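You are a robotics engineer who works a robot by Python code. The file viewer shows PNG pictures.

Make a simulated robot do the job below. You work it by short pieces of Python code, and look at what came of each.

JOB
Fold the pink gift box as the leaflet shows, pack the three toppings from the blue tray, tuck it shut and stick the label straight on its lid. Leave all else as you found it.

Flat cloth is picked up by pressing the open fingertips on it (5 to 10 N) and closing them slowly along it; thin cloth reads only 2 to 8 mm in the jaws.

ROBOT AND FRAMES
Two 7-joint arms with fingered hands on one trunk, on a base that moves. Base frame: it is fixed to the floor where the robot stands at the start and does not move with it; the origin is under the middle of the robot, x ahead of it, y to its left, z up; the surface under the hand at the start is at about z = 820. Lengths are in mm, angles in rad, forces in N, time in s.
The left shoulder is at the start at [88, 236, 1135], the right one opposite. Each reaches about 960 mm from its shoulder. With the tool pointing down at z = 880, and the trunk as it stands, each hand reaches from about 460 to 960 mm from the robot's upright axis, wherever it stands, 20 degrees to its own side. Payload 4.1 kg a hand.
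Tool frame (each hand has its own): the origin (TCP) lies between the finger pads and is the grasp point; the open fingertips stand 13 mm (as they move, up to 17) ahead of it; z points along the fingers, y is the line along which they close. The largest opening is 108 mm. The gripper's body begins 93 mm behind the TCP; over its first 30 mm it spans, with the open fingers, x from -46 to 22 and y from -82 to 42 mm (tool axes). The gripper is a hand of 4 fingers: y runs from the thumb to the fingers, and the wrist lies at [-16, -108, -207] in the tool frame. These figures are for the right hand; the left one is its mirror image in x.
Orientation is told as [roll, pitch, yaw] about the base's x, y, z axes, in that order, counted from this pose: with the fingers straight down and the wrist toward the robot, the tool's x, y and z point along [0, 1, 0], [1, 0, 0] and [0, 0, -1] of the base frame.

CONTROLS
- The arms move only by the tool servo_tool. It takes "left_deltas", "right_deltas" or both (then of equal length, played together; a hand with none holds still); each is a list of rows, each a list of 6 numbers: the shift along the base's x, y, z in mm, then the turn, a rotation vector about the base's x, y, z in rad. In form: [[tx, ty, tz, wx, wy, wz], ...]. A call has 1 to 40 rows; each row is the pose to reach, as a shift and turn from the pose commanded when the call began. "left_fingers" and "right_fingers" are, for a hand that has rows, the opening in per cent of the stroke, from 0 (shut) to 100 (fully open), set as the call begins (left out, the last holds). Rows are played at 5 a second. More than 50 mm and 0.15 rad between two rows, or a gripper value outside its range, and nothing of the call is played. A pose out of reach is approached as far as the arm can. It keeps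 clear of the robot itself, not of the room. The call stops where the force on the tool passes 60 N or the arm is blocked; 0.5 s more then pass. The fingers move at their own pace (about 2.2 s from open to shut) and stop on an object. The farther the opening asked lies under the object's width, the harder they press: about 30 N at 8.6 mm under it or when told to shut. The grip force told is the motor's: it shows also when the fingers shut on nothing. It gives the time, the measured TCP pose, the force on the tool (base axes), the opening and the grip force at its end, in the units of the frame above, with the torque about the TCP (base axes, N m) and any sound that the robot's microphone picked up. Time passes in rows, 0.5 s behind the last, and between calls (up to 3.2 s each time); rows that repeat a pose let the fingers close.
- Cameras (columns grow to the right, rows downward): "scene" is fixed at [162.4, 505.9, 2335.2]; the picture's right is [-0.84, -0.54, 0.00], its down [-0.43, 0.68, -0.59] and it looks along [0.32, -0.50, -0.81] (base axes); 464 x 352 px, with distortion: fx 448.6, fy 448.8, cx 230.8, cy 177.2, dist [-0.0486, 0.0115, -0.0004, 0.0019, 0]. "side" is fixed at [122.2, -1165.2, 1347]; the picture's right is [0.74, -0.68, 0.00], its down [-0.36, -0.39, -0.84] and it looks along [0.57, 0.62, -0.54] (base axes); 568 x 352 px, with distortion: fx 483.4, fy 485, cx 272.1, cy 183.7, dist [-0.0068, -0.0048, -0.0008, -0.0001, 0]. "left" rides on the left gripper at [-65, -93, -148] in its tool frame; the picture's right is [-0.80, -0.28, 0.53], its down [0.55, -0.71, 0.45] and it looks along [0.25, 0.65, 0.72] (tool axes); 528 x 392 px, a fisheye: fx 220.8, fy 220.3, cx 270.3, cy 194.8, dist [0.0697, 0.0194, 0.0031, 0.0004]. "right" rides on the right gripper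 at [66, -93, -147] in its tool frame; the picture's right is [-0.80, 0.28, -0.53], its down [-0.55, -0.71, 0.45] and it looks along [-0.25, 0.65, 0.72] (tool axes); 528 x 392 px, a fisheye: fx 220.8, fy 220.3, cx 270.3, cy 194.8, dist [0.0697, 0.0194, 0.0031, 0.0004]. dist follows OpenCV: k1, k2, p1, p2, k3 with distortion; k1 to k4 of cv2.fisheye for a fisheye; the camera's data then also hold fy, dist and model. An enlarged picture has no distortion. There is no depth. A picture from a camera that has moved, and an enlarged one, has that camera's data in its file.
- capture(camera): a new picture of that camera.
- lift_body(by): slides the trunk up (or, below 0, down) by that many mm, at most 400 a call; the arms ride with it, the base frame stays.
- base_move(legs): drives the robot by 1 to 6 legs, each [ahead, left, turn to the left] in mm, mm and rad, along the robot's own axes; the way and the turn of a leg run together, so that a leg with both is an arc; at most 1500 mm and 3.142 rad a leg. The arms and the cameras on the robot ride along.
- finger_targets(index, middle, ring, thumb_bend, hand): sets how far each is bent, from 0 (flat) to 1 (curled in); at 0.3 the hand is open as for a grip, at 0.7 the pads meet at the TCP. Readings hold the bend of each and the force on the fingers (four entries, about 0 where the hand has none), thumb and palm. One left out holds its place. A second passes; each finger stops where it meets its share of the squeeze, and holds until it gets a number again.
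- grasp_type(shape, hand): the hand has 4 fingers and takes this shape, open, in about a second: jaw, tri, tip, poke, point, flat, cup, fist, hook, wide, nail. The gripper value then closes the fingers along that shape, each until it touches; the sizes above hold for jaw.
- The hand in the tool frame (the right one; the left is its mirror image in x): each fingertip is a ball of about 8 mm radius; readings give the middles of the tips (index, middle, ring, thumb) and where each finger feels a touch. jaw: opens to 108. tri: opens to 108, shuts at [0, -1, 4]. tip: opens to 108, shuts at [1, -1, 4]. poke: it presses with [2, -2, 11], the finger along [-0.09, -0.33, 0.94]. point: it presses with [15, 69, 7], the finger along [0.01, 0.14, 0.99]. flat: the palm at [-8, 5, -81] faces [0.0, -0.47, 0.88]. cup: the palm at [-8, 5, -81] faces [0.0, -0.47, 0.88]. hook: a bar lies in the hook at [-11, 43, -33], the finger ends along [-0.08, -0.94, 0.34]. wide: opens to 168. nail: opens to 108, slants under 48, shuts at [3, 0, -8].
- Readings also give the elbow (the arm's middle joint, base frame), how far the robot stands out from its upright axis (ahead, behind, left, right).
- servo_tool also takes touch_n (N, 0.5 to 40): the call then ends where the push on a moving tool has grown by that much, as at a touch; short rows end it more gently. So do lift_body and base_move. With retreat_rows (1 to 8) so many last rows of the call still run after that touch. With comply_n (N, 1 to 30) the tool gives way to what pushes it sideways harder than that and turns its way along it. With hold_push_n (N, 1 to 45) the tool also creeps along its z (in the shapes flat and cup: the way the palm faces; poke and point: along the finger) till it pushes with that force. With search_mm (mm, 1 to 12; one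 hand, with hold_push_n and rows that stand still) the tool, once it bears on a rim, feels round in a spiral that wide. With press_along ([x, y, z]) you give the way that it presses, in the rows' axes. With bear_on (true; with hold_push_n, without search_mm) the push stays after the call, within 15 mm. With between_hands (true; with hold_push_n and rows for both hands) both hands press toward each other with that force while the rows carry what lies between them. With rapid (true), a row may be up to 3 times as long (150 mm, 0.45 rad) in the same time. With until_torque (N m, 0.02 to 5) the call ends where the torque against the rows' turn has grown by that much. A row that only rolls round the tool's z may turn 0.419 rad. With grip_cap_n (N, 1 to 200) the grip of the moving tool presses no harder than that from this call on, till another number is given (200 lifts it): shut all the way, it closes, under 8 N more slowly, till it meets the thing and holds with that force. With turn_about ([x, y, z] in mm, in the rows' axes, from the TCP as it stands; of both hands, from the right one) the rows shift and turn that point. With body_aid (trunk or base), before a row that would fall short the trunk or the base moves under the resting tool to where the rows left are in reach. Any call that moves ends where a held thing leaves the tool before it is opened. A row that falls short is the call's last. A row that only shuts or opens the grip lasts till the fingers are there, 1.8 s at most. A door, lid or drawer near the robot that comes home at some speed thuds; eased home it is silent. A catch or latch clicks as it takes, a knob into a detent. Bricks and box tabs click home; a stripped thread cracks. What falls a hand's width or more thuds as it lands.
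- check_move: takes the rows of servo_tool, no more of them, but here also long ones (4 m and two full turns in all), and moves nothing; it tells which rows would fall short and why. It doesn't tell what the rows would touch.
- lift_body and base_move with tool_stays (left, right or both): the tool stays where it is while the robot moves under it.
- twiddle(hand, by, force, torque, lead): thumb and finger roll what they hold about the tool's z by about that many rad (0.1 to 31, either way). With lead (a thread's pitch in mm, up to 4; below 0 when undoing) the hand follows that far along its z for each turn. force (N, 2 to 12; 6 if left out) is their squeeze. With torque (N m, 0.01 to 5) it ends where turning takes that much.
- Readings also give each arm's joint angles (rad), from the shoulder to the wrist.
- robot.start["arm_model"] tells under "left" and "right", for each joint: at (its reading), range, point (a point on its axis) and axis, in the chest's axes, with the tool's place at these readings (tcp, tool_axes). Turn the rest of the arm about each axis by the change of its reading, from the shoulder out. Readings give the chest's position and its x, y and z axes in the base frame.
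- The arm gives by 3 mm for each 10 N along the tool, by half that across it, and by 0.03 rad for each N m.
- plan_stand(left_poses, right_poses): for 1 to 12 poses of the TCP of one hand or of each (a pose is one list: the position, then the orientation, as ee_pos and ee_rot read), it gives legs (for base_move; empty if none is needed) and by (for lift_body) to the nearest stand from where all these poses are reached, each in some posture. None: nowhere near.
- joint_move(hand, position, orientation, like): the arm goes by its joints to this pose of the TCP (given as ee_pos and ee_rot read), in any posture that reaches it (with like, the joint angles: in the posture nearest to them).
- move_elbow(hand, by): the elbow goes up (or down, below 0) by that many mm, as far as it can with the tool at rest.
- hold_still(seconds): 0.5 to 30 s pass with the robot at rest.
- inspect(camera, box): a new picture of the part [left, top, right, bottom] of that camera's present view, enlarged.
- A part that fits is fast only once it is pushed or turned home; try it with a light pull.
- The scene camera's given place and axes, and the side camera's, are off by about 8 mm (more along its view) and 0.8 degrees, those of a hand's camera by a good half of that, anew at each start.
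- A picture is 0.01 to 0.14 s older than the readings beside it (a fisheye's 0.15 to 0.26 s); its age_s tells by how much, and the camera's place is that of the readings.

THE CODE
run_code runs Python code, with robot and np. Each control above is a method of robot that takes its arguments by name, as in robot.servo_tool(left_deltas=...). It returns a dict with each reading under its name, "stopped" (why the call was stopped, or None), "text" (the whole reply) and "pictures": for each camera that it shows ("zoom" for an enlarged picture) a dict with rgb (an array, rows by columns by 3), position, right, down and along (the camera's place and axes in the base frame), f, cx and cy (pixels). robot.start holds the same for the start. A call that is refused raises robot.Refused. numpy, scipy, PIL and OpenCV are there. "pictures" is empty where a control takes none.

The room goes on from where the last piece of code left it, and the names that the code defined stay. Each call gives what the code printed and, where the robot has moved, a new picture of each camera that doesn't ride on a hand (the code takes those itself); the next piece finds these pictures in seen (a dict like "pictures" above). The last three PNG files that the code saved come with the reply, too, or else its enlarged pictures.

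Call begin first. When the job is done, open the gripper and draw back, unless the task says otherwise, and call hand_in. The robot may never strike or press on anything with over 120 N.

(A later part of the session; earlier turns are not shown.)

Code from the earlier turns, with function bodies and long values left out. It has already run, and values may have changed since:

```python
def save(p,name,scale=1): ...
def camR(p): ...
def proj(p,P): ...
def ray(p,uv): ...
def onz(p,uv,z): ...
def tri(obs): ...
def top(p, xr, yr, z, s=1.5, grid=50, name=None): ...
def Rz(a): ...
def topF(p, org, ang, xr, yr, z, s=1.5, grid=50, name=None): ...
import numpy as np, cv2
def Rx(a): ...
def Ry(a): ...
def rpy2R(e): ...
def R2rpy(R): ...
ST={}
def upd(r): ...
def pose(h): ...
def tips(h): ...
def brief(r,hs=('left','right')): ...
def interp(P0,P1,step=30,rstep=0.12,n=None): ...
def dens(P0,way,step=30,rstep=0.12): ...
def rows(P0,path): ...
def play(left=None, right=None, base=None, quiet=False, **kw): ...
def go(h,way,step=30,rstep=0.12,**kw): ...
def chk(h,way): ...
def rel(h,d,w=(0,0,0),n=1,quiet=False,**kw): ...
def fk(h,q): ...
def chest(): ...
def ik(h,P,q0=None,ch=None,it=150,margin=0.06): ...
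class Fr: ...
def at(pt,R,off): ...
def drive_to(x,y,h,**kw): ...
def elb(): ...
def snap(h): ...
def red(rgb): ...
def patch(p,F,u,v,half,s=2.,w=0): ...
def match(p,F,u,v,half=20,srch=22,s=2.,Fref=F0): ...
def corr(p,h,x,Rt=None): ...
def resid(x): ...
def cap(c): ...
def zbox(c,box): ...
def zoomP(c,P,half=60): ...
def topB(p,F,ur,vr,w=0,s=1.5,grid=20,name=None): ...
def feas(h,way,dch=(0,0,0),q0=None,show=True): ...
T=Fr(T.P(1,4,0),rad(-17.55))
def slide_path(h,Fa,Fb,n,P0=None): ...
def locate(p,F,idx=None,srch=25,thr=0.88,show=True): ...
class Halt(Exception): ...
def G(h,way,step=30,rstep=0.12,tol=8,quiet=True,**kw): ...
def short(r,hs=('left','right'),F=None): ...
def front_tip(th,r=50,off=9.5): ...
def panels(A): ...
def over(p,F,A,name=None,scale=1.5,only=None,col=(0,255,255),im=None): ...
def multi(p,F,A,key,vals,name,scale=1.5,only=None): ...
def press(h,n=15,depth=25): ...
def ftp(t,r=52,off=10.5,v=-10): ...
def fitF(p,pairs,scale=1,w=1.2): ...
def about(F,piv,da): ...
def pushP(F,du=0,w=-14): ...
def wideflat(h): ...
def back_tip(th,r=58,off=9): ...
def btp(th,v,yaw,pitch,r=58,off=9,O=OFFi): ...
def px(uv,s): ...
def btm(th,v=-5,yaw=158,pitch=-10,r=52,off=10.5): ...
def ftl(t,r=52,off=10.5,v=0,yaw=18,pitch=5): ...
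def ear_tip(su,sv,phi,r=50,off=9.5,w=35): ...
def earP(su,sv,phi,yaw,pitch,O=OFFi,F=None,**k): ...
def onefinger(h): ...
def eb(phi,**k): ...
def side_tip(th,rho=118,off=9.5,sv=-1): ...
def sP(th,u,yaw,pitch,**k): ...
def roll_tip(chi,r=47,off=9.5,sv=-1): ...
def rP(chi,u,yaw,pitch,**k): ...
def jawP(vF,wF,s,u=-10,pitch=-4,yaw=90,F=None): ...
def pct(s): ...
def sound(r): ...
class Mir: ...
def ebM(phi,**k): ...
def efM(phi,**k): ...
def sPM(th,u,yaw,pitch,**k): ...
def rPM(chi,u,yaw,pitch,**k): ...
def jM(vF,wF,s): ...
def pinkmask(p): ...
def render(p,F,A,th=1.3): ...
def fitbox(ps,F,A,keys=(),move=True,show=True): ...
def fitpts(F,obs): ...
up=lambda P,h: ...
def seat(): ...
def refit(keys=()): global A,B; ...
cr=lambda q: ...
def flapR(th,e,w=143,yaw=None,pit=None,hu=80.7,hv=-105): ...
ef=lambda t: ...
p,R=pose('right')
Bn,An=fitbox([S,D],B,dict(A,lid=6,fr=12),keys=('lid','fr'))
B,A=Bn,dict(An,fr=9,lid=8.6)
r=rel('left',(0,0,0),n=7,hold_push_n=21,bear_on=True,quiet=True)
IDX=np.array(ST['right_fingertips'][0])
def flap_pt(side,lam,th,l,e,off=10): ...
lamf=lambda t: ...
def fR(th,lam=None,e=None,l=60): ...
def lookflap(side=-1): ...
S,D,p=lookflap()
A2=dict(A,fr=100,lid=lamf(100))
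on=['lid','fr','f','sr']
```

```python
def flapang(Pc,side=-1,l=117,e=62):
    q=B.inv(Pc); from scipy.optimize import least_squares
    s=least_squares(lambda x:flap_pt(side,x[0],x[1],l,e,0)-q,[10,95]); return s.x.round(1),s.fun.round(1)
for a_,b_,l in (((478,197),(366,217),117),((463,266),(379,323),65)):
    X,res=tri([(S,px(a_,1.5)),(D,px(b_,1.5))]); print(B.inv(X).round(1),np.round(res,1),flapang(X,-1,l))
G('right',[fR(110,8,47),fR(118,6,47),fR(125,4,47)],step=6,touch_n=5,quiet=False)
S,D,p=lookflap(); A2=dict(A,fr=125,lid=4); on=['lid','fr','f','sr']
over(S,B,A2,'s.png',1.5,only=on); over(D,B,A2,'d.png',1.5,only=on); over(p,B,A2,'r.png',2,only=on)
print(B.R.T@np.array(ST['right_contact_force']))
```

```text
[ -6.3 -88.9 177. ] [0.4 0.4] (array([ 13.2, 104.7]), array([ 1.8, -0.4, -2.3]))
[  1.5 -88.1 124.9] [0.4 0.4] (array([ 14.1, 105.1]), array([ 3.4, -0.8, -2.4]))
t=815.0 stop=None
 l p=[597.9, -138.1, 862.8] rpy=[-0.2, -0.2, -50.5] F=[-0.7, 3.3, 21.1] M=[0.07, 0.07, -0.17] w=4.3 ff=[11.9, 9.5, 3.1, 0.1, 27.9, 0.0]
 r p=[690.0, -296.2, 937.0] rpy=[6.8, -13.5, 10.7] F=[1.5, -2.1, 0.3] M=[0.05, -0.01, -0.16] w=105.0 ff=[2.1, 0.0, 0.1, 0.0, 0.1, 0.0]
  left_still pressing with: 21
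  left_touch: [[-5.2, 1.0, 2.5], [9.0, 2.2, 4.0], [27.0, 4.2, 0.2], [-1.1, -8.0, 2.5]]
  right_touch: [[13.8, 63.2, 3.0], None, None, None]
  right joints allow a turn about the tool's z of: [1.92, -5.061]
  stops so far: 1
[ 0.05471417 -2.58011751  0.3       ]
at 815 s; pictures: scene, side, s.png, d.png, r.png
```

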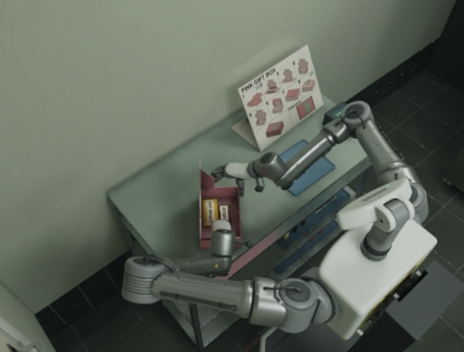

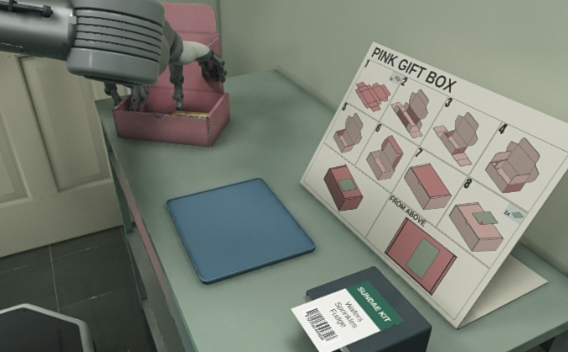

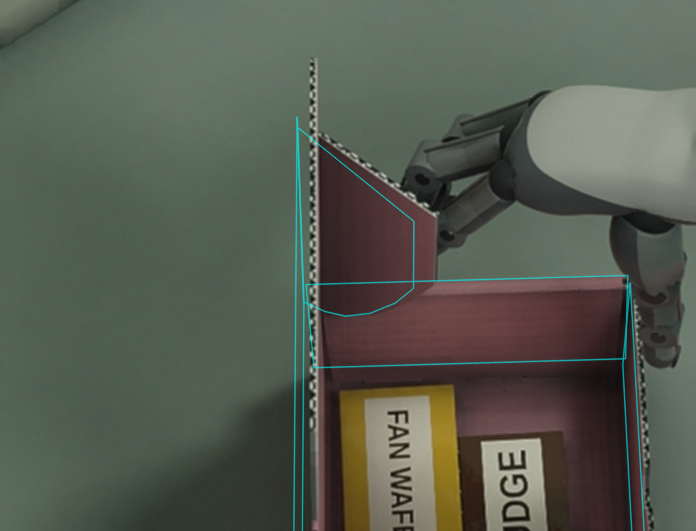

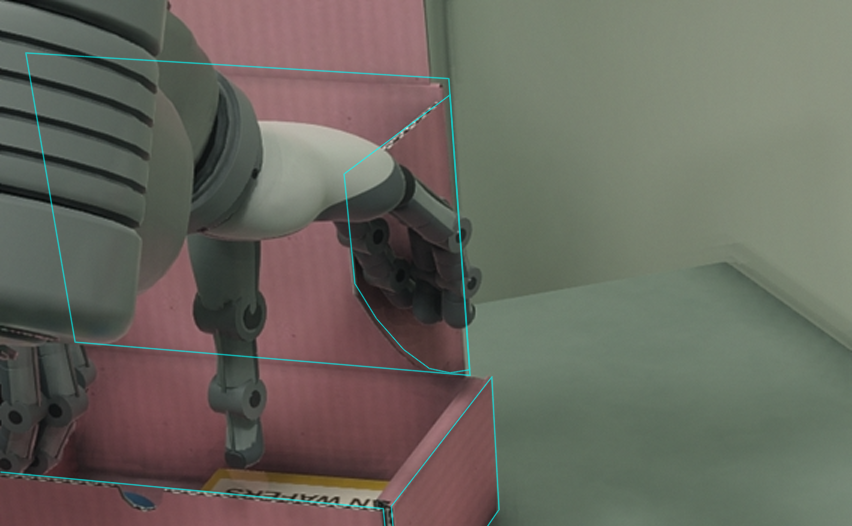

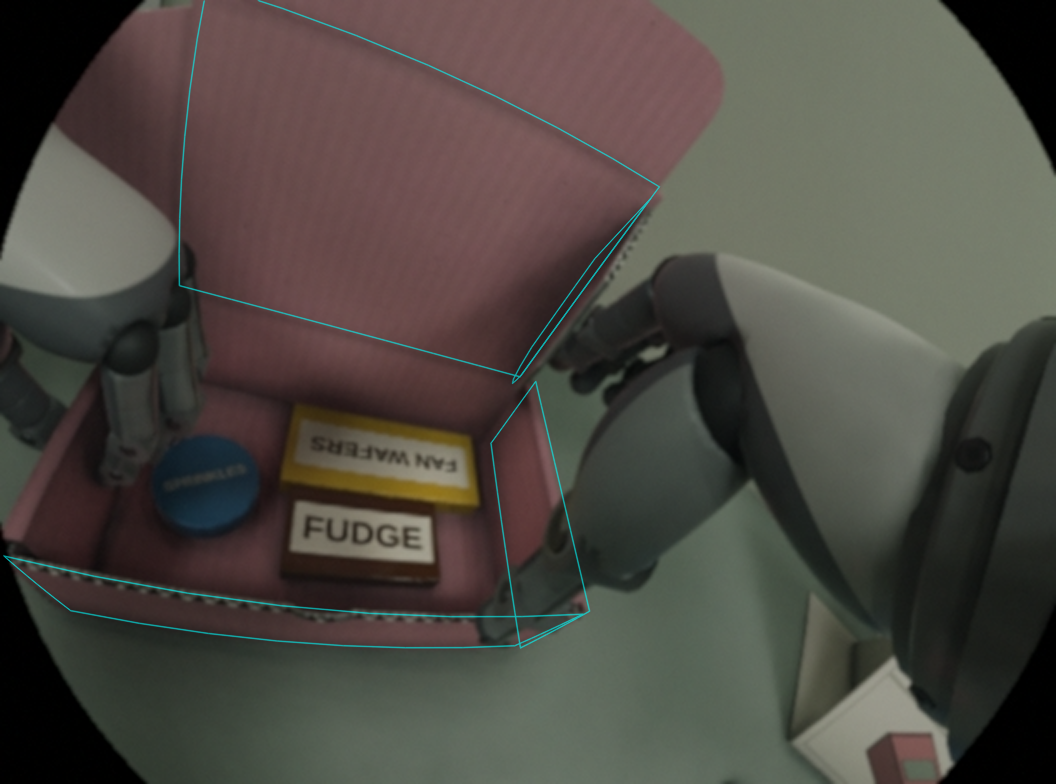

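```python
X,res=tri([(S,px((436,282),1.5)),(D,px((357,294),1.5))]); print(B.inv(X).round(1),np.round(res,1),flapang(X,-1,65))
G('right',[fR(129,3,47),fR(134,2,47)],step=5,touch_n=5,quiet=False)
S0,D0,p=lookflap(); save(S0,'s0.png',1.5)
G('right',[fR(t,6,50) for t in (120,105,90,75,60)],step=10)
p_,R_=pose('right'); G('right',[(p_+B.R@np.array([-5,-45,0]),R_)],step=15)
S,D,p=lookflap(); A2=dict(A,fr=85,lid=8); on=['lid','fr','f','sr']
over(S,B,A2,'s.png',1.5,only=on); over(D,B,A2,'d.png',1.5,only=on)
```

```text
[ 13.8 -73.9 133.2] [0.4 0.4] (array([  7.8, 118.8]), array([ 2.6, -1.3, -2.5]))
t=816.0 stop=None
 l p=[597.8, -137.9, 862.8] rpy=[-0.2, -0.2, -50.5] F=[-1.9, 3.5, 21.0] M=[0.1, 0.06, -0.08] w=4.2 ff=[12.3, 8.9, 2.6, 0.0, 28.0, 0.0]
 r p=[691.9, -284.0, 940.4] rpy=[6.9, -13.5, 10.4] F=[1.0, -2.6, 0.7] M=[0.04, 0.05, -0.28] w=105.0 ff=[3.2, 0.0, 0.0, 0.0, 0.1, 0.1]
  left_still pressing with: 21
  left_touch: [[-5.8, 0.3, 2.7], [9.2, 1.7, 3.9], [26.5, 3.2, -0.4], [-1.0, -7.2, 2.7]]
  right_touch: [[13.2, 71.1, 7.1], None, None, None]
  right joints allow a turn about the tool's z of: [1.92, -4.887]
  stops so far: 1
at 820 s; pictures: scene, side, s0.png, s.png, d.png
```

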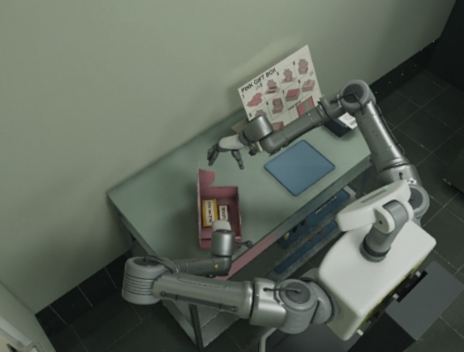

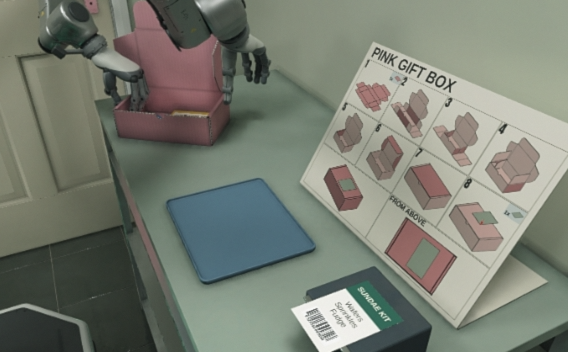

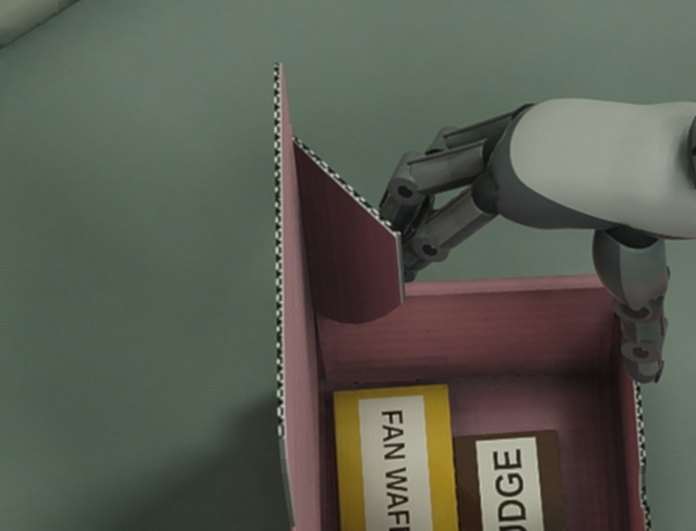

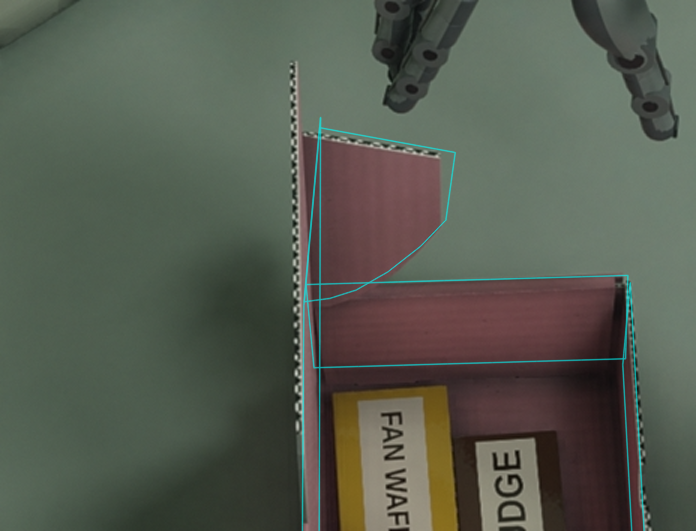

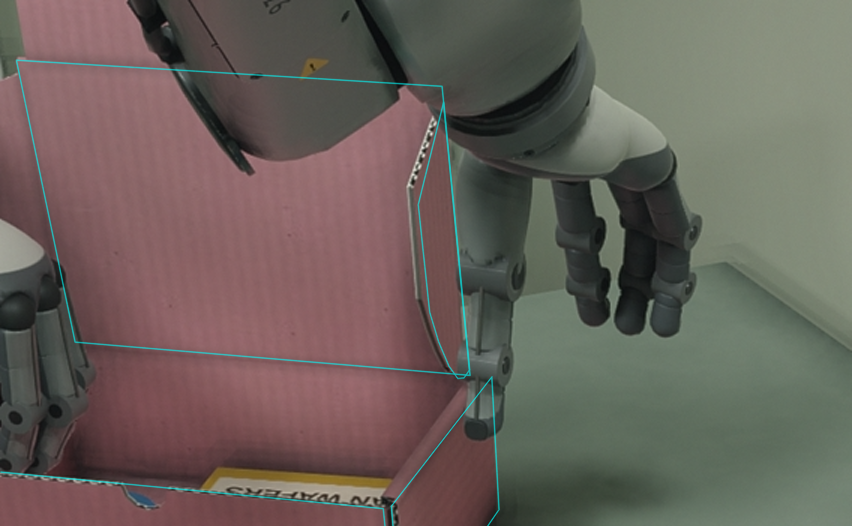

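```python
r=rel('left',(0,0,4),n=2,quiet=True)
r=rel('left',(0,0,0),n=5,left_fingers=28,quiet=True)
p_,R_=pose('left'); G('left',[(p_+np.array([0,0,75]),R_),(B.P(-10,230,140),B.ori(-100,-15))],step=20)
p_,R_=pose('right'); G('right',[(B.P(-90,-200,150),B.ori(-25))],step=25)
A=dict(A,fr=86,lid=4,fl=0,tuck=0)
S,D=refit(('lid','fr'))
on=['lid','fr','fl','tuck','f','sr','sl']
over(S,B,A,'s.png',1.5,only=on); over(D,B,A,'d.png',1.5,only=on)
p=cap('left'); over(p,B,A,'l.png',2,only=on)
```

```text
T [ 158.6 -268.1    0. ] ang 53.7 {'lid': np.float64(15.0), 'fr': np.float64(86.7)}
at 828 s; pictures: scene, side, s.png, d.png, l.png
```

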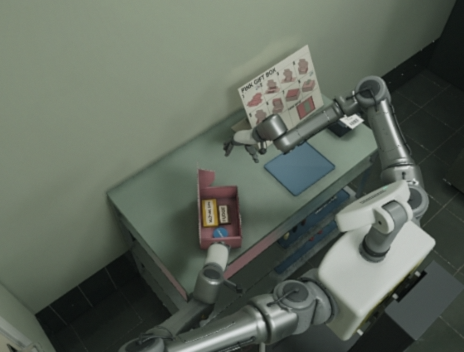

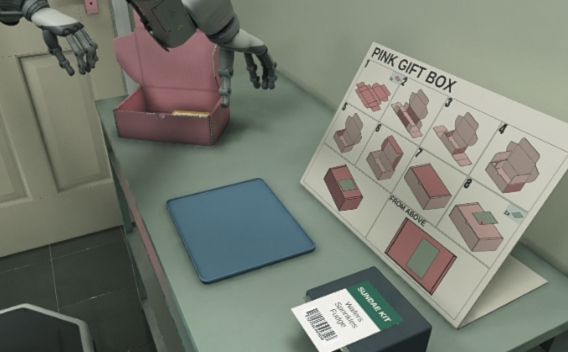

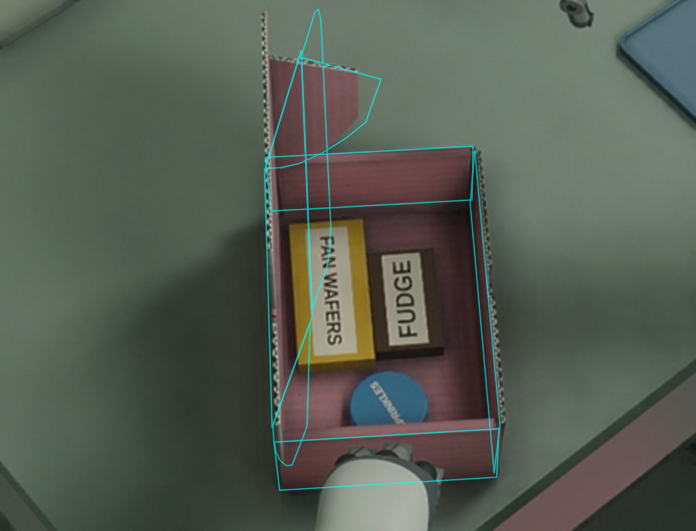

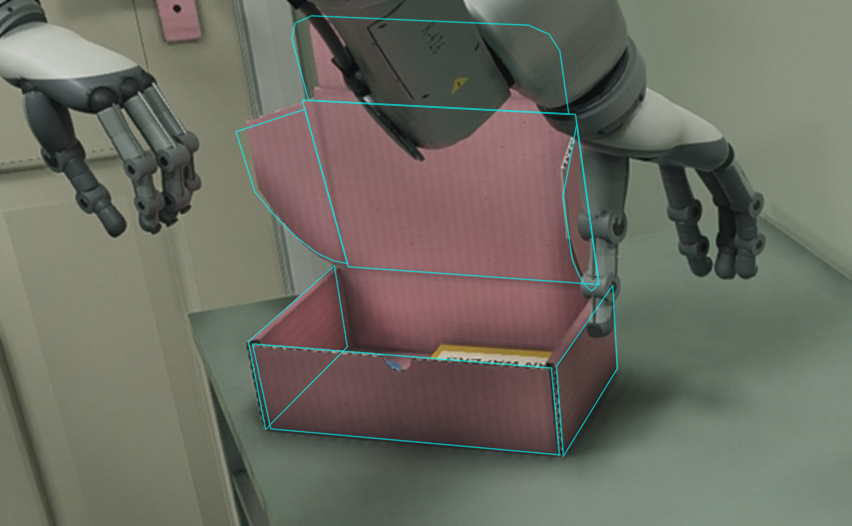

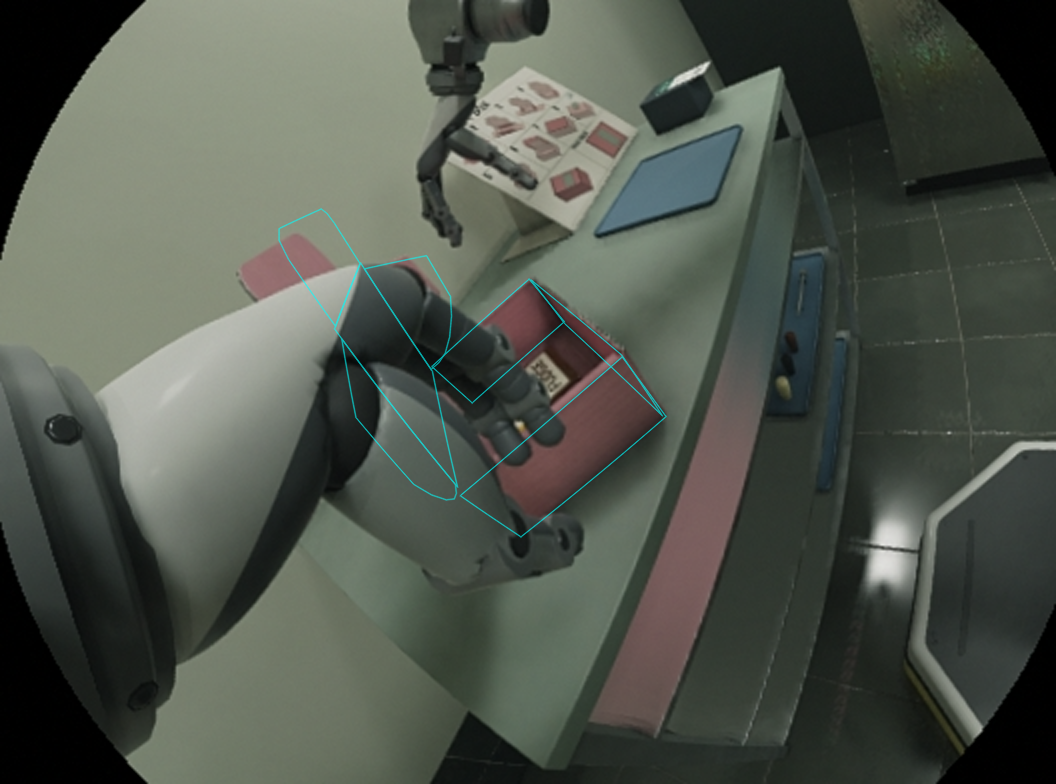

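```python
G('right',[(B.P(-200,-220,120),B.ori(-40))],step=30,right_fingers=30)
A=dict(A,fr=86,lid=4,fl=0,tuck=0)
S,D=refit(('lid',))
over(S,B,A,'s.png',1.5,only=on); over(D,B,A,'d.png',1.5,only=on)
```

```text
T [ 158.  -269.1    0. ] ang 53.8 {'lid': np.float64(8.0)}
at 830 s; pictures: scene, side, s.png, d.png
```

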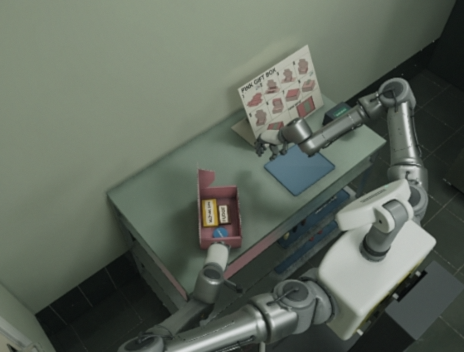

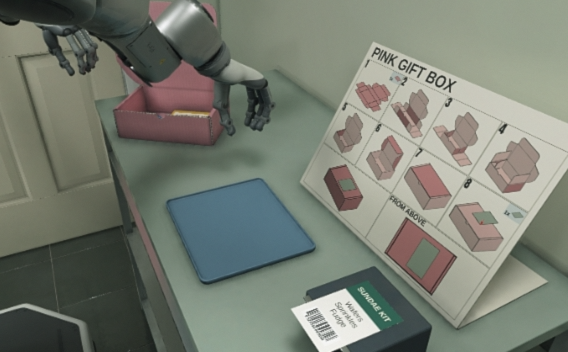

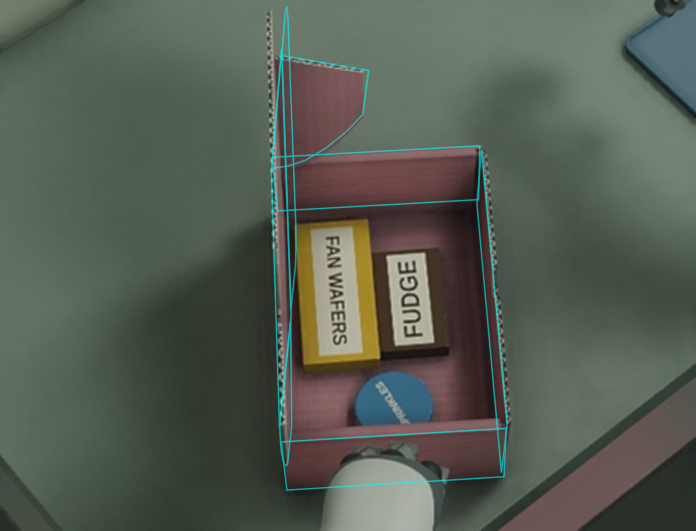

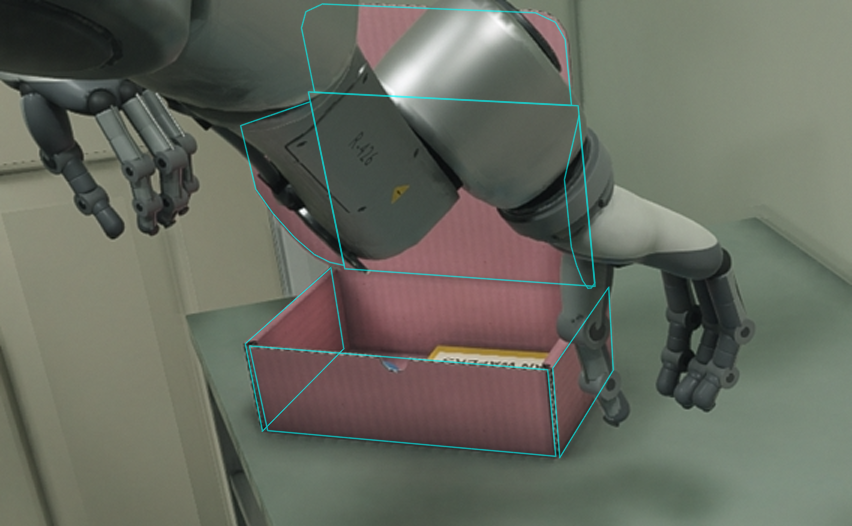

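```python
B=Fr(B.P(-1,0,0),B.a); A['lid']=4
IDXL=np.array([-9,8.5,4.])
lamL=lambda t:np.interp(t,[-10,0,12,25,45,70,90,110,130],[4,4,12,18,17,12,8,4,1])
def fL(th,lam=None,e=None,l=58,pit=-48,yaw=None,off=11):
    lam=lamL(th) if lam is None else lam; e=np.interp(th,[0,130],[50,46]) if e is None else e
    c=flap_pt(1,lam,th,l,e,off)
    yaw=np.interp(th,[0,45,90,130],[-118,-100,-72,-48]) if yaw is None else yaw
    return at(B.P(*c),B.ori(yaw,pit),IDXL)
for pit in (-48,-40):
  for dch in ((0,0,0),(0,0,90)):
    print(pit,dch); feas('left',[fL(t,pit=pit) for t in (-10,25,60,90,110,130)],dch=dch)
PR=(B.P(-76,-45,48),B.ori(0))
feas('right',[up(PR,80),PR])
```

```text
-48 (0, 0, 0)
  l [95.0, -92.0, 127.0] err 1 elbow [-312.0, 202.0, 172.0] wrist [11.0, 119.0, 185.0] q [0.08, 0.95, -0.32, 1.71, -0.67, 0.79, 1.51]
  l [65.0, -126.0, 121.0] err 0 elbow [-361.0, 197.0, 160.0] wrist [-54.0, 67.0, 179.0] q [-0.07, 0.93, -0.32, 1.94, -0.78, 0.48, 1.58]
  l [62.0, -152.0, 117.0] err 0 elbow [-372.0, 201.0, 165.0] wrist [-110.0, -3.0, 175.0] q [-0.09, 0.96, -0.49, 2.12, -0.97, -0.05, 1.72]
  l [73.0, -171.0, 121.0] err 0 elbow [-319.0, 194.0, 161.0] wrist [-137.0, -85.0, 179.0] q [0.09, 0.95, -0.86, 2.26, -0.88, -0.74, 1.57]
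  l [86.0, -179.0, 124.0] err 0 elbow [-296.0, 147.0, 117.0] wrist [-137.0, -138.0, 182.0] q [0.14, 0.78, -0.93, 2.27, -0.86, -1.05, 1.42]
  l [101.0, -183.0, 127.0] err 0 elbow [-274.0, 89.0, 80.0] wrist [-125.0, -190.0, 185.0] q [0.19, 0.6, -0.94, 2.21, -0.91, -1.29, 1.32]
-48 (0, 0, 90)
  l [95.0, -92.0, 127.0] err 1 elbow [-319.0, 163.0, 216.0] wrist [11.0, 119.0, 185.0] q [0.06, 0.8, -0.33, 1.52, -0.72, 0.91, 1.35]
  l [65.0, -126.0, 121.0] err 0 elbow [-377.0, 147.0, 198.0] wrist [-54.0, 67.0, 179.0] q [-0.1, 0.74, -0.32, 1.73, -0.81, 0.63, 1.39]
  l [62.0, -152.0, 117.0] err 0 elbow [-422.0, 112.0, 176.0] wrist [-110.0, -3.0, 175.0] q [-0.21, 0.63, -0.36, 1.91, -0.97, 0.23, 1.44]
  l [73.0, -171.0, 121.0] err 0 elbow [-419.0, 92.0, 162.0] wrist [-137.0, -85.0, 179.0] q [-0.2, 0.58, -0.55, 2.0, -1.08, -0.3, 1.48]
  l [86.0, -179.0, 124.0] err 0 elbow [-407.0, 52.0, 140.0] wrist [-137.0, -138.0, 182.0] q [-0.16, 0.47, -0.63, 2.01, -1.09, -0.58, 1.39]
  l [101.0, -183.0, 127.0] err 0 elbow [-395.0, -8.0, 118.0] wrist [-125.0, -190.0, 185.0] q [-0.13, 0.3, -0.63, 1.96, -1.17, -0.78, 1.33]
-40 (0, 0, 0)
  l [95.0, -92.0, 128.0] err 0 elbow [-296.0, 233.0, 227.0] wrist [15.0, 110.0, 217.0] q [0.15, 1.12, -0.46, 1.77, -0.65, 0.68, 1.57]
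  l [65.0, -125.0, 122.0] err 0 elbow [-330.0, 237.0, 225.0] wrist [-48.0, 59.0, 211.0] q [0.04, 1.13, -0.48, 2.0, -0.76, 0.33, 1.67]
  l [61.0, -152.0, 118.0] err 0 elbow [-306.0, 250.0, 260.0] wrist [-102.0, -9.0, 207.0] q [0.16, 1.24, -0.83, 2.2, -0.86, -0.3, 1.83]
  l [72.0, -171.0, 122.0] err 0 elbow [-255.0, 221.0, 224.0] wrist [-128.0, -88.0, 211.0] q [0.33, 1.11, -1.12, 2.35, -0.68, -0.94, 1.61]
  l [85.0, -179.0, 125.0] err 0 elbow [-227.0, 177.0, 175.0] wrist [-127.0, -140.0, 214.0] q [0.38, 0.93, -1.15, 2.36, -0.64, -1.27, 1.5]
  l [101.0, -184.0, 128.0] err 0 elbow [-200.0, 124.0, 137.0] wrist [-115.0, -189.0, 217.0] q [0.43, 0.75, -1.14, 2.3, -0.66, -1.55, 1.43]
-40 (0, 0, 90)
  l [95.0, -92.0, 128.0] err 1 elbow [-306.0, 194.0, 254.0] wrist [15.0, 110.0, 217.0] q [0.1, 0.93, -0.45, 1.59, -0.74, 0.78, 1.44]
  l [65.0, -125.0, 122.0] err 0 elbow [-353.0, 191.0, 242.0] wrist [-48.0, 59.0, 211.0] q [-0.04, 0.91, -0.45, 1.81, -0.84, 0.47, 1.52]
  l [61.0, -152.0, 118.0] err 0 elbow [-364.0, 192.0, 244.0] wrist [-102.0, -9.0, 207.0] q [-0.06, 0.93, -0.62, 1.98, -1.0, -0.05, 1.69]
  l [72.0, -171.0, 122.0] err 0 elbow [-321.0, 183.0, 237.0] wrist [-128.0, -88.0, 211.0] q [0.08, 0.91, -0.94, 2.11, -0.88, -0.69, 1.6]
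  l [85.0, -179.0, 125.0] err 0 elbow [-308.0, 140.0, 198.0] wrist [-127.0, -140.0, 214.0] q [0.11, 0.76, -0.97, 2.12, -0.84, -0.98, 1.49]
  l [101.0, -184.0, 128.0] err 0 elbow [-294.0, 87.0, 164.0] wrist [-115.0, -189.0, 217.0] q [0.14, 0.59, -0.96, 2.07, -0.86, -1.21, 1.42]
  r [149.0, -358.0, 128.0] err 0 elbow [-7.0, -741.0, 491.0] wrist [98.0, -455.0, 335.0] q [1.65, 0.86, -1.93, 2.06, 0.79, -0.5, 1.11]
  r [149.0, -358.0, 48.0] err 0 elbow [1.0, -740.0, 416.0] wrist [98.0, -455.0, 255.0] q [1.45, 0.8, -1.9, 1.96, 0.6, -0.51, 1.14]
at 830 s; pictures: none, as the robot has not moved
```

```python
PR=(B.P(-76,-36,50),B.ori(0))
G('right',[(B.P(-150,-80,125),B.ori(-10)),up(PR,65)],step=30,right_fingers=26)
G('right',[PR],step=12,touch_n=3)
r=rel('right',(0,0,0),n=7,right_fingers=0,grip_cap_n=24)
r=rel('right',(0,0,0),n=8,hold_push_n=18,bear_on=True)
P0=fL(-12,4,52)
Ps=(P0[0]+B.R@np.array([12,55,0]),P0[1])
G('left',[(B.P(40,250,140),B.ori(-110,-35)),Ps],step=25,left_fingers=0,grip_cap_n=12)
G('left',[P0],step=10,touch_n=2,quiet=False)
print(ST['left_fingertips'],[B.inv(t).round(0) for t in tips('left')])
S,D,p=lookflap(1)
over(S,B,A,'s.png',1.5,only=on); over(D,B,A,'d.png',1.5,only=on); over(p,B,A,'l.png',2,only=on)
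```

```text
t=838.5 stop=None
 l p=[534.7, -32.4, 954.1] rpy=[-0.2, -14.8, -65.1] F=[-0.1, 0.8, -0.1] M=[0.02, -0.01, 0.01] w=31.4 ff=[0.1, 0.0, 0.0, 0.0, 0.0, 0.0]
 r p=[635.9, -289.5, 869.9] rpy=[0.0, -0.4, 36.2] F=[0.8, 0.1, -0.5] M=[0.05, -0.01, 0.02] w=0.0 ff=[14.8, 4.7, 3.2, 0.0, 22.3, 0.0]
  left_mean force: [0.06, 0.02, 0.01]
  right_mean force: [0.23, 0.1, 0.32]
  right_touch: [[9.2, -0.8, 4.5], [-10.0, -0.5, 4.3], [-26.3, -1.2, -0.3], [1.0, -4.1, 2.4]]
  right joints allow a turn about the tool's z of: [2.269, -4.538]
  stops so far: 1
t=840.5 stop=None
 l p=[535.0, -32.1, 955.2] rpy=[-0.1, -14.8, -65.1] F=[0.1, -0.2, 0.7] M=[0.02, 0.02, -0.01] w=31.4 ff=[0.0, 0.1, 0.0, 0.0, 0.1, 0.1]
 r p=[637.2, -290.1, 868.4] rpy=[-0.2, -0.7, 36.0] F=[-1.9, -0.8, 19.1] M=[0.01, 0.05, -0.04] w=0.0 ff=[16.7, 5.4, 2.6, 0.1, 26.2, 0.0]
  left_mean force: [0.05, 0.08, -0.21]
  right_mean force: [-1.55, -0.94, 16.07]
  right_still pressing with: 18
  right_touch: [[8.1, -1.7, 5.4], [-10.1, -1.8, 3.4], [-26.3, -1.4, -0.6], [1.3, -4.0, 2.9]]
  right joints allow a turn about the tool's z of: [2.269, -4.538]
  stops so far: 1
t=842.3 stop=None
 l p=[543.5, -20.3, 956.4] rpy=[-0.2, -21.2, -67.9] F=[-0.4, 0.7, 0.5] M=[-0.01, 0.01, -0.01] w=0.2 ff=[0.0, 0.0, 0.0, 0.0, 0.0, 0.0]
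 r p=[637.3, -290.1, 868.4] rpy=[-0.2, -0.7, 36.0] F=[-2.4, -0.3, 17.3] M=[0.04, 0.05, 0.0] w=0.0 ff=[16.7, 5.4, 2.6, 0.0, 26.4, 0.0]
  left hand out of reach, approached as far as the arm can: row 2 (row 2: the arm can't take that pose from this posture; short by 9.0 mm and 0.07 rad)
  right_still pressing with: 18
  right_touch: [[8.9, -2.2, 5.5], [-10.0, -2.3, 2.5], [-27.6, -2.0, 0.1], [0.6, -4.4, 3.1]]
  left joints allow a turn about the tool's z of: [0.0, 0.0]
  stops so far: 1
Traceback (most recent call last):
  File "code136", line 9, in <module>
    G('left',[(B.P(40,250,140),B.ori(-110,-35)),Ps],step=25,left_fingers=0,grip_cap_n=12)
    ~^^^^^^^^^^^^^^^^^^^^^^^^^^^^^^^^^^^^^^^^^^^^^^^^^^^^^^^^^^^^^^^^^^^^^^^^^^^^^^^^^^^^
  File "code27", line 7, in G
    brief(r); raise Halt('off by %.1f'%e)
              ^^^^^^^^^^^^^^^^^^^^^^^^^^^
Halt: off by 113.4
at 842 s; pictures: scene, side
```

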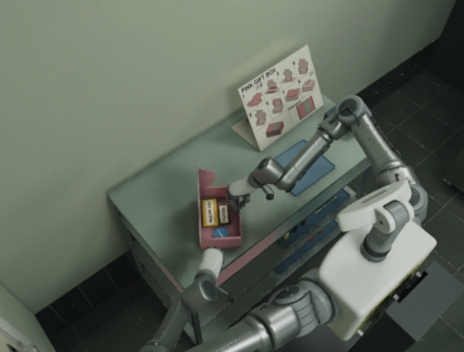

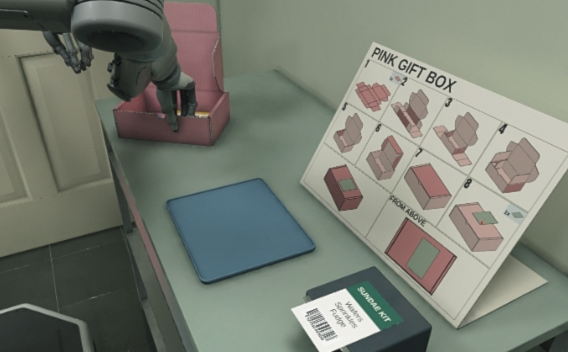

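```python
print(ST['left_joint angles'], T.inv(np.array(ST['left_elbow'])))
way=[(B.P(40,250,140),B.ori(-110,-35)),Ps,P0]+[fL(t) for t in (25,60,90,110,130)]
feas('left',way)
chk('left',way);
```

```text
[0.752, 1.702, -1.426, 2.346, -1.131, -0.087, 2.342] [-284.61652339  267.3981783   447.8       ]
  l [-21.0, -90.0, 140.0] err 0 elbow [-415.0, 251.0, 253.0] wrist [-122.0, 92.0, 247.0] q [-0.28, 1.19, -0.16, 2.14, -0.94, 0.49, 1.85]
  l [58.0, -47.0, 127.0] err 0 elbow [-357.0, 204.0, 167.0] wrist [-26.0, 163.0, 185.0] q [-0.05, 0.94, -0.15, 1.71, -0.71, 0.93, 1.53]
  l [95.0, -90.0, 127.0] err 0 elbow [-314.0, 191.0, 156.0] wrist [11.0, 121.0, 185.0] q [0.08, 0.9, -0.25, 1.69, -0.76, 0.85, 1.58]
  l [65.0, -126.0, 121.0] err 0 elbow [-363.0, 186.0, 144.0] wrist [-54.0, 67.0, 179.0] q [-0.07, 0.87, -0.26, 1.92, -0.89, 0.54, 1.67]
  l [62.0, -152.0, 117.0] err 0 elbow [-368.0, 207.0, 170.0] wrist [-110.0, -3.0, 175.0] q [-0.08, 0.97, -0.49, 2.1, -1.13, -0.04, 1.9]
  l [73.0, -171.0, 121.0] err 1 elbow [-300.0, 206.0, 180.0] wrist [-137.0, -85.0, 179.0] q [0.16, 1.01, -0.95, 2.26, -0.9, -0.8, 1.66]
  l [86.0, -179.0, 124.0] err 0 elbow [-277.0, 160.0, 132.0] wrist [-137.0, -138.0, 182.0] q [0.21, 0.83, -1.01, 2.27, -0.86, -1.1, 1.49]
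  l [101.0, -183.0, 127.0] err 0 elbow [-255.0, 103.0, 94.0] wrist [-125.0, -190.0, 185.0] q [0.25, 0.65, -1.01, 2.21, -0.89, -1.35, 1.38]
left check: every row is in reach
left fingertips at the last pose, as now bent (base frame): [[653.0, -132.0, 947.0], [657.0, -114.0, 947.0], [658.0, -95.0, 949.0], [648.0, -123.0, 938.0]]
at 842 s; pictures: scene, side
```

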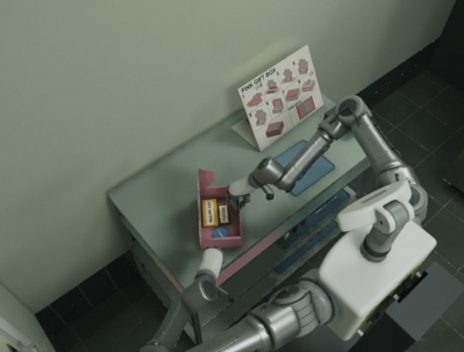

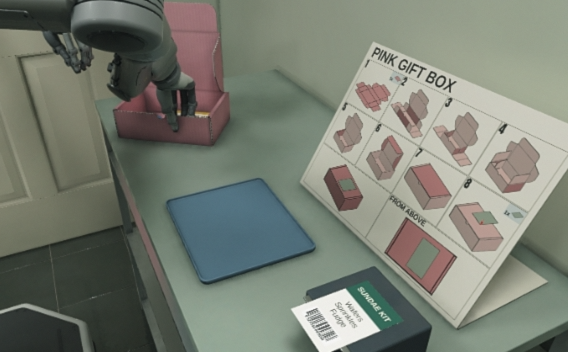

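```python
for k in range(3):
    try:
        G('left',[(B.P(40,250,140),B.ori(-110,-35))],step=12,rstep=0.04); break
    except Halt as e: print(ST['left_joint angles'])
print(ST['left_joint angles'], T.inv(np.array(ST['left_elbow'])))
G('left',[Ps],step=15,rstep=0.05)
G('left',[P0],step=10,touch_n=2,quiet=False)
print(ST['left_fingertips'],[B.inv(t).round(0) for t in tips('left')])
S,D,p=lookflap(1)
over(S,B,A,'s.png',1.5,only=on); over(D,B,A,'d.png',1.5,only=on); over(p,B,A,'l.png',2,only=on)
```

```text
[-0.284, 1.255, -0.213, 2.168, -0.817, 0.421, 1.745] [-407.22797255  257.46376664  274.        ]
t=849.3 stop=None
 l p=[671.1, -28.8, 945.7] rpy=[0.2, -47.7, -81.9] F=[-0.5, -0.2, -0.6] M=[0.0, 0.01, -0.01] w=0.2 ff=[0.1, 0.0, 0.1, 0.0, 0.0, 0.1]
 r p=[637.4, -290.0, 868.1] rpy=[-0.2, -0.7, 36.0] F=[-2.1, -0.8, 17.6] M=[0.0, 0.02, -0.03] w=0.0 ff=[17.0, 5.7, 2.7, 0.0, 26.2, 0.0]
  right_still pressing with: 18
  right_touch: [[8.4, -1.7, 5.8], [-10.4, -1.8, 2.6], [-27.2, -1.9, 0.2], [0.1, -5.3, 3.6]]
  left joints allow a turn about the tool's z of: [6.283, -3.142]
  stops so far: 1
[[-9.0, 4.2, 4.4], [10.2, 1.3, 2.9], [27.6, 4.0, -0.4], [-1.4, -4.0, 2.7]] [array([ 98., 155., 126.]), array([116., 149., 125.]), array([132., 142., 129.]), array([108., 158., 121.])]
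at 849 s; pictures: scene, side, s.png, d.png, l.png
```

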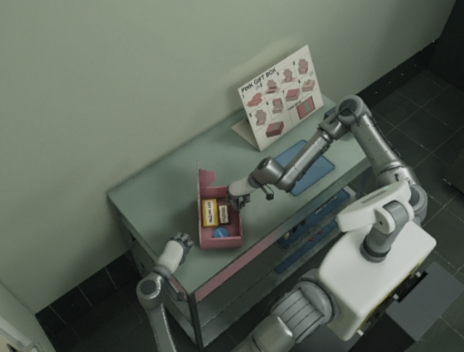

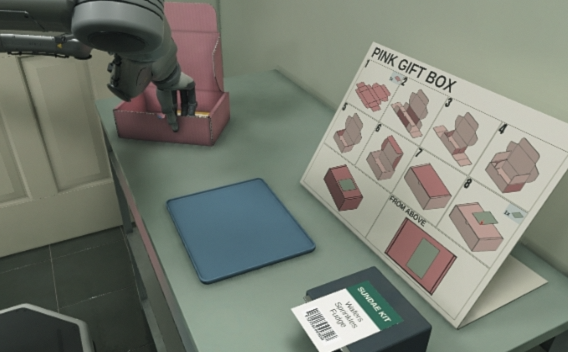

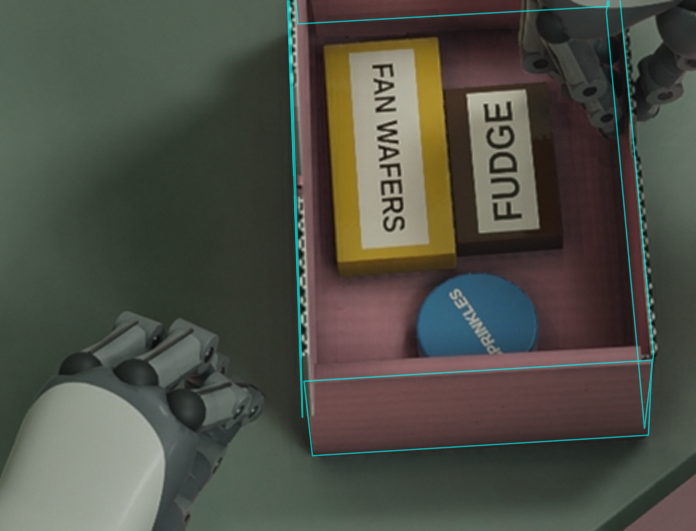

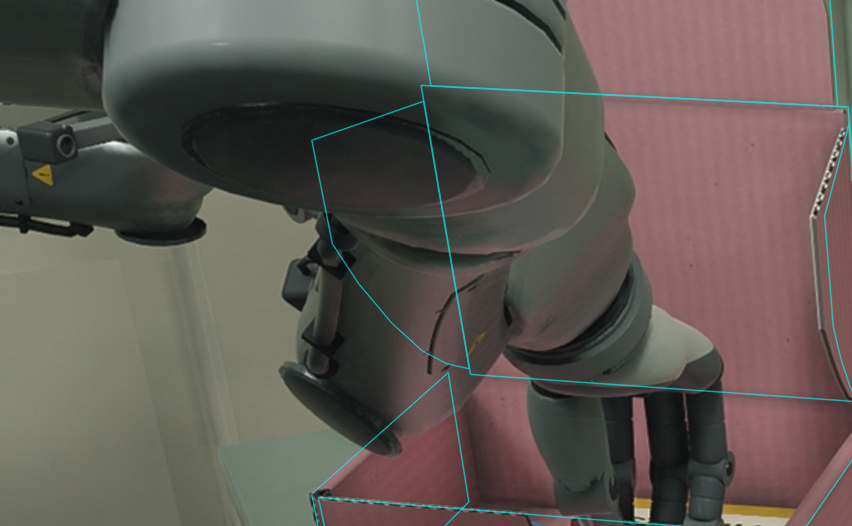

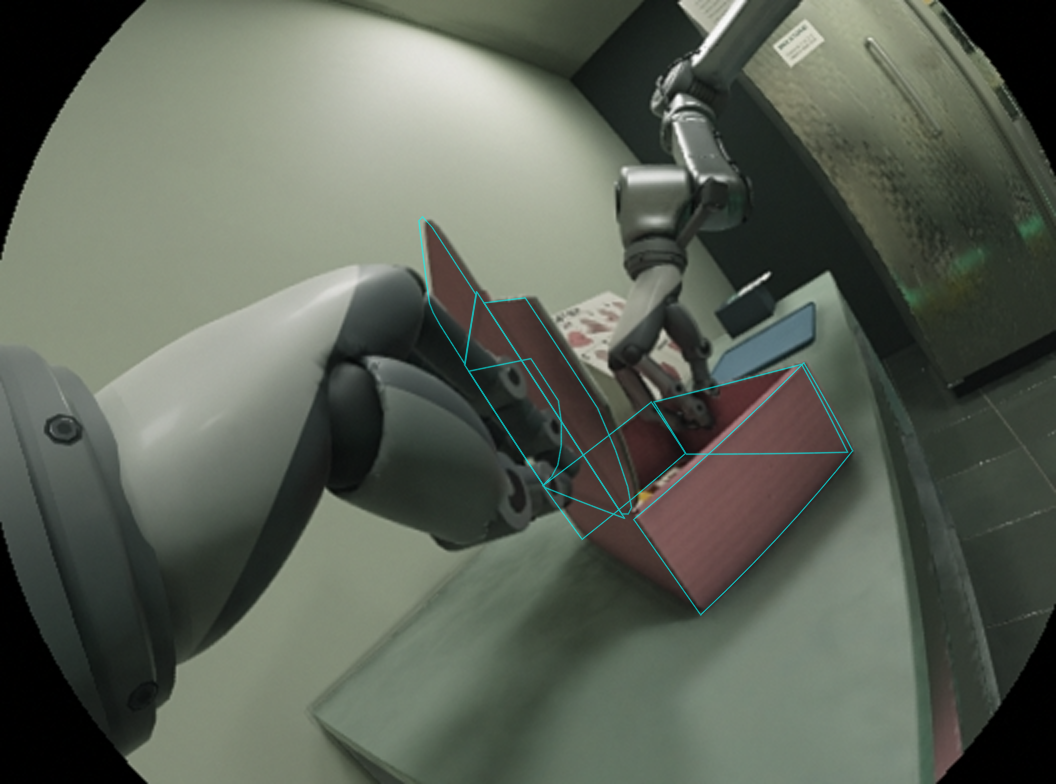

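```python
IDXL=np.array([-9,4.2,4.4])
G('left',[fL(t) for t in (0,6,12,18,25,35,45,53,60)],step=6,rstep=0.05,touch_n=6,quiet=False)
S,D,p=lookflap(1); A2=dict(A,fl=60,lid=lamL(60))
over(S,B,A2,'s.png',1.5,only=on); over(p,B,A2,'l.png',2,only=on)
print(B.R.T@np.array(ST['left_contact_force']))
```

```text
t=853.6 stop=None
 l p=[619.1, -79.9, 941.7] rpy=[0.1, -48.4, -54.3] F=[0.6, 2.9, 1.3] M=[-0.05, -0.02, 0.01] w=0.2 ff=[0.1, 0.1, 0.0, 0.1, 0.1, 0.0]
 r p=[637.5, -290.0, 867.9] rpy=[-0.2, -0.6, 36.0] F=[-1.3, -0.7, 18.0] M=[-0.01, 0.01, 0.0] w=0.0 ff=[16.9, 5.8, 2.9, 0.1, 25.9, 0.0]
  right_still pressing with: 18
  right_touch: [[9.2, -0.8, 4.4], [-10.1, -1.9, 3.0], [-27.0, -2.3, -0.3], [1.1, -4.1, 2.6]]
  left joints allow a turn about the tool's z of: [4.538, -2.094]
  stops so far: 1
[2.19708305 1.98565507 1.3       ]
at 854 s; pictures: scene, side, s.png, l.png
```

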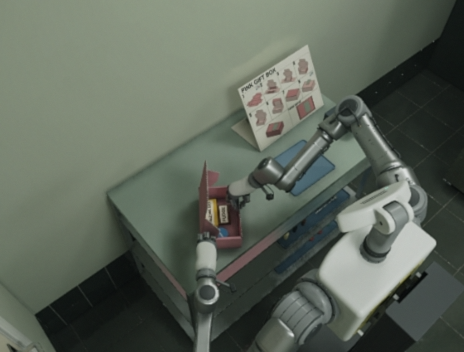

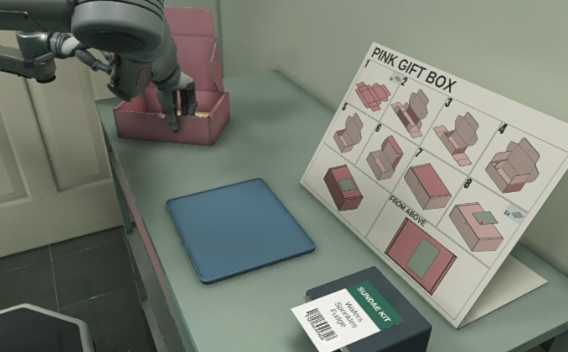

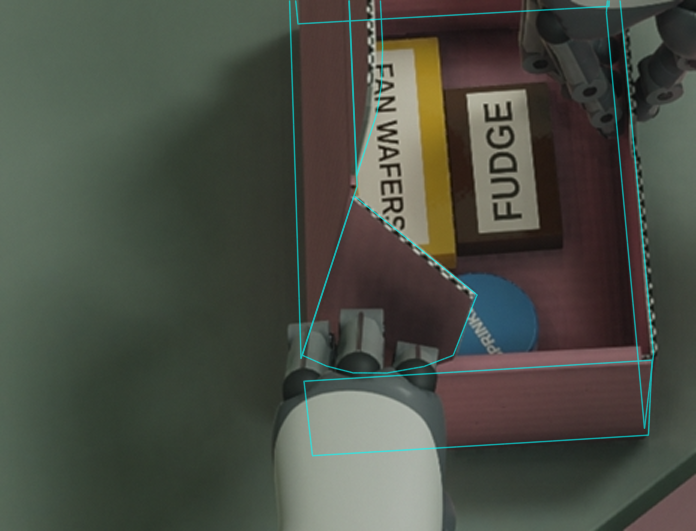

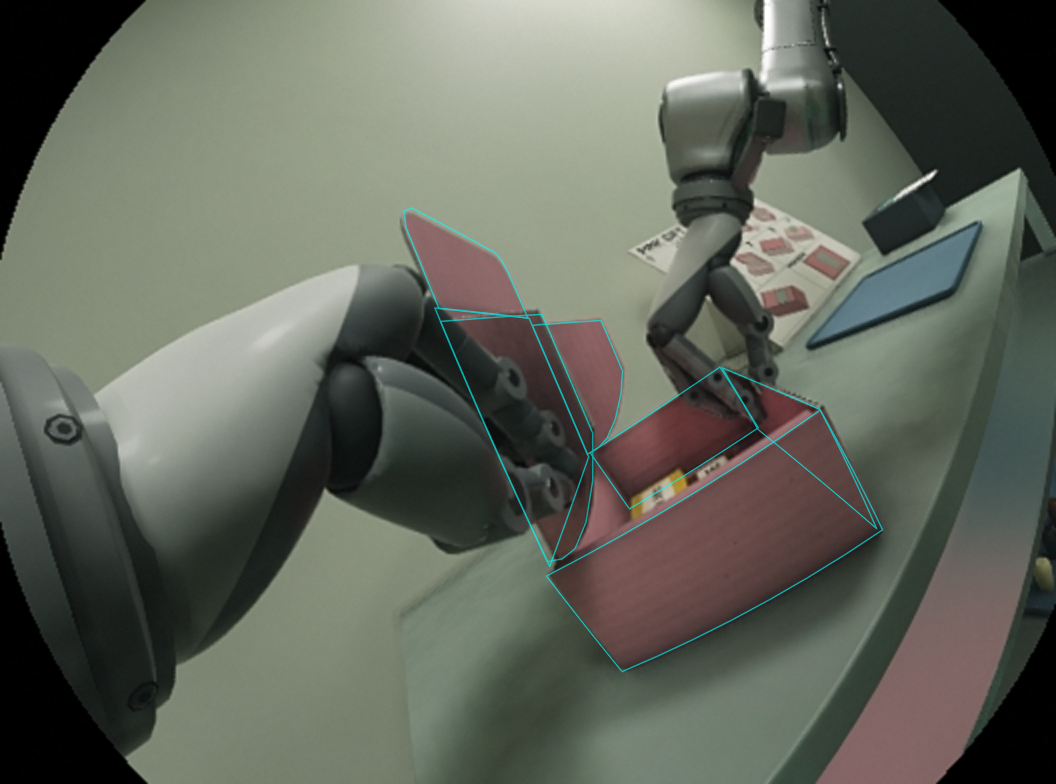

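```python
G('left',[fL(t) for t in (70,80,90,100,110,120)],step=6,rstep=0.04,touch_n=5,quiet=False)
S,D,p=lookflap(1); A2=dict(A,fl=120,lid=lamL(120))
over(S,B,A2,'s.png',1.5,only=on); over(p,B,A2,'l.png',2,only=on)
print(B.R.T@np.array(ST['left_contact_force']))
```

```text
t=857.7 stop=None
 l p=[645.4, -116.8, 948.8] rpy=[-0.3, -47.7, -17.7] F=[-2.2, 1.1, -1.3] M=[-0.01, -0.01, -0.01] w=0.2 ff=[0.0, 0.0, 0.0, 0.0, 0.0, 0.1]
 r p=[635.7, -291.3, 867.0] rpy=[-0.2, -0.7, 36.0] F=[-0.4, 1.1, 16.7] M=[0.02, 0.02, 0.0] w=0.0 ff=[17.1, 6.0, 2.7, 0.1, 25.1, 0.0]
  right_still pressing with: 18
  right_touch: [[9.4, -1.8, 5.4], [-10.7, -2.1, 2.3], [-27.0, -2.3, 0.0], [0.9, -4.5, 3.2]]
  left joints allow a turn about the tool's z of: [5.411, -1.396]
  stops so far: 1
[-1.12548078  2.18707408 -1.3       ]
at 858 s; pictures: scene, side, s.png, l.png
```

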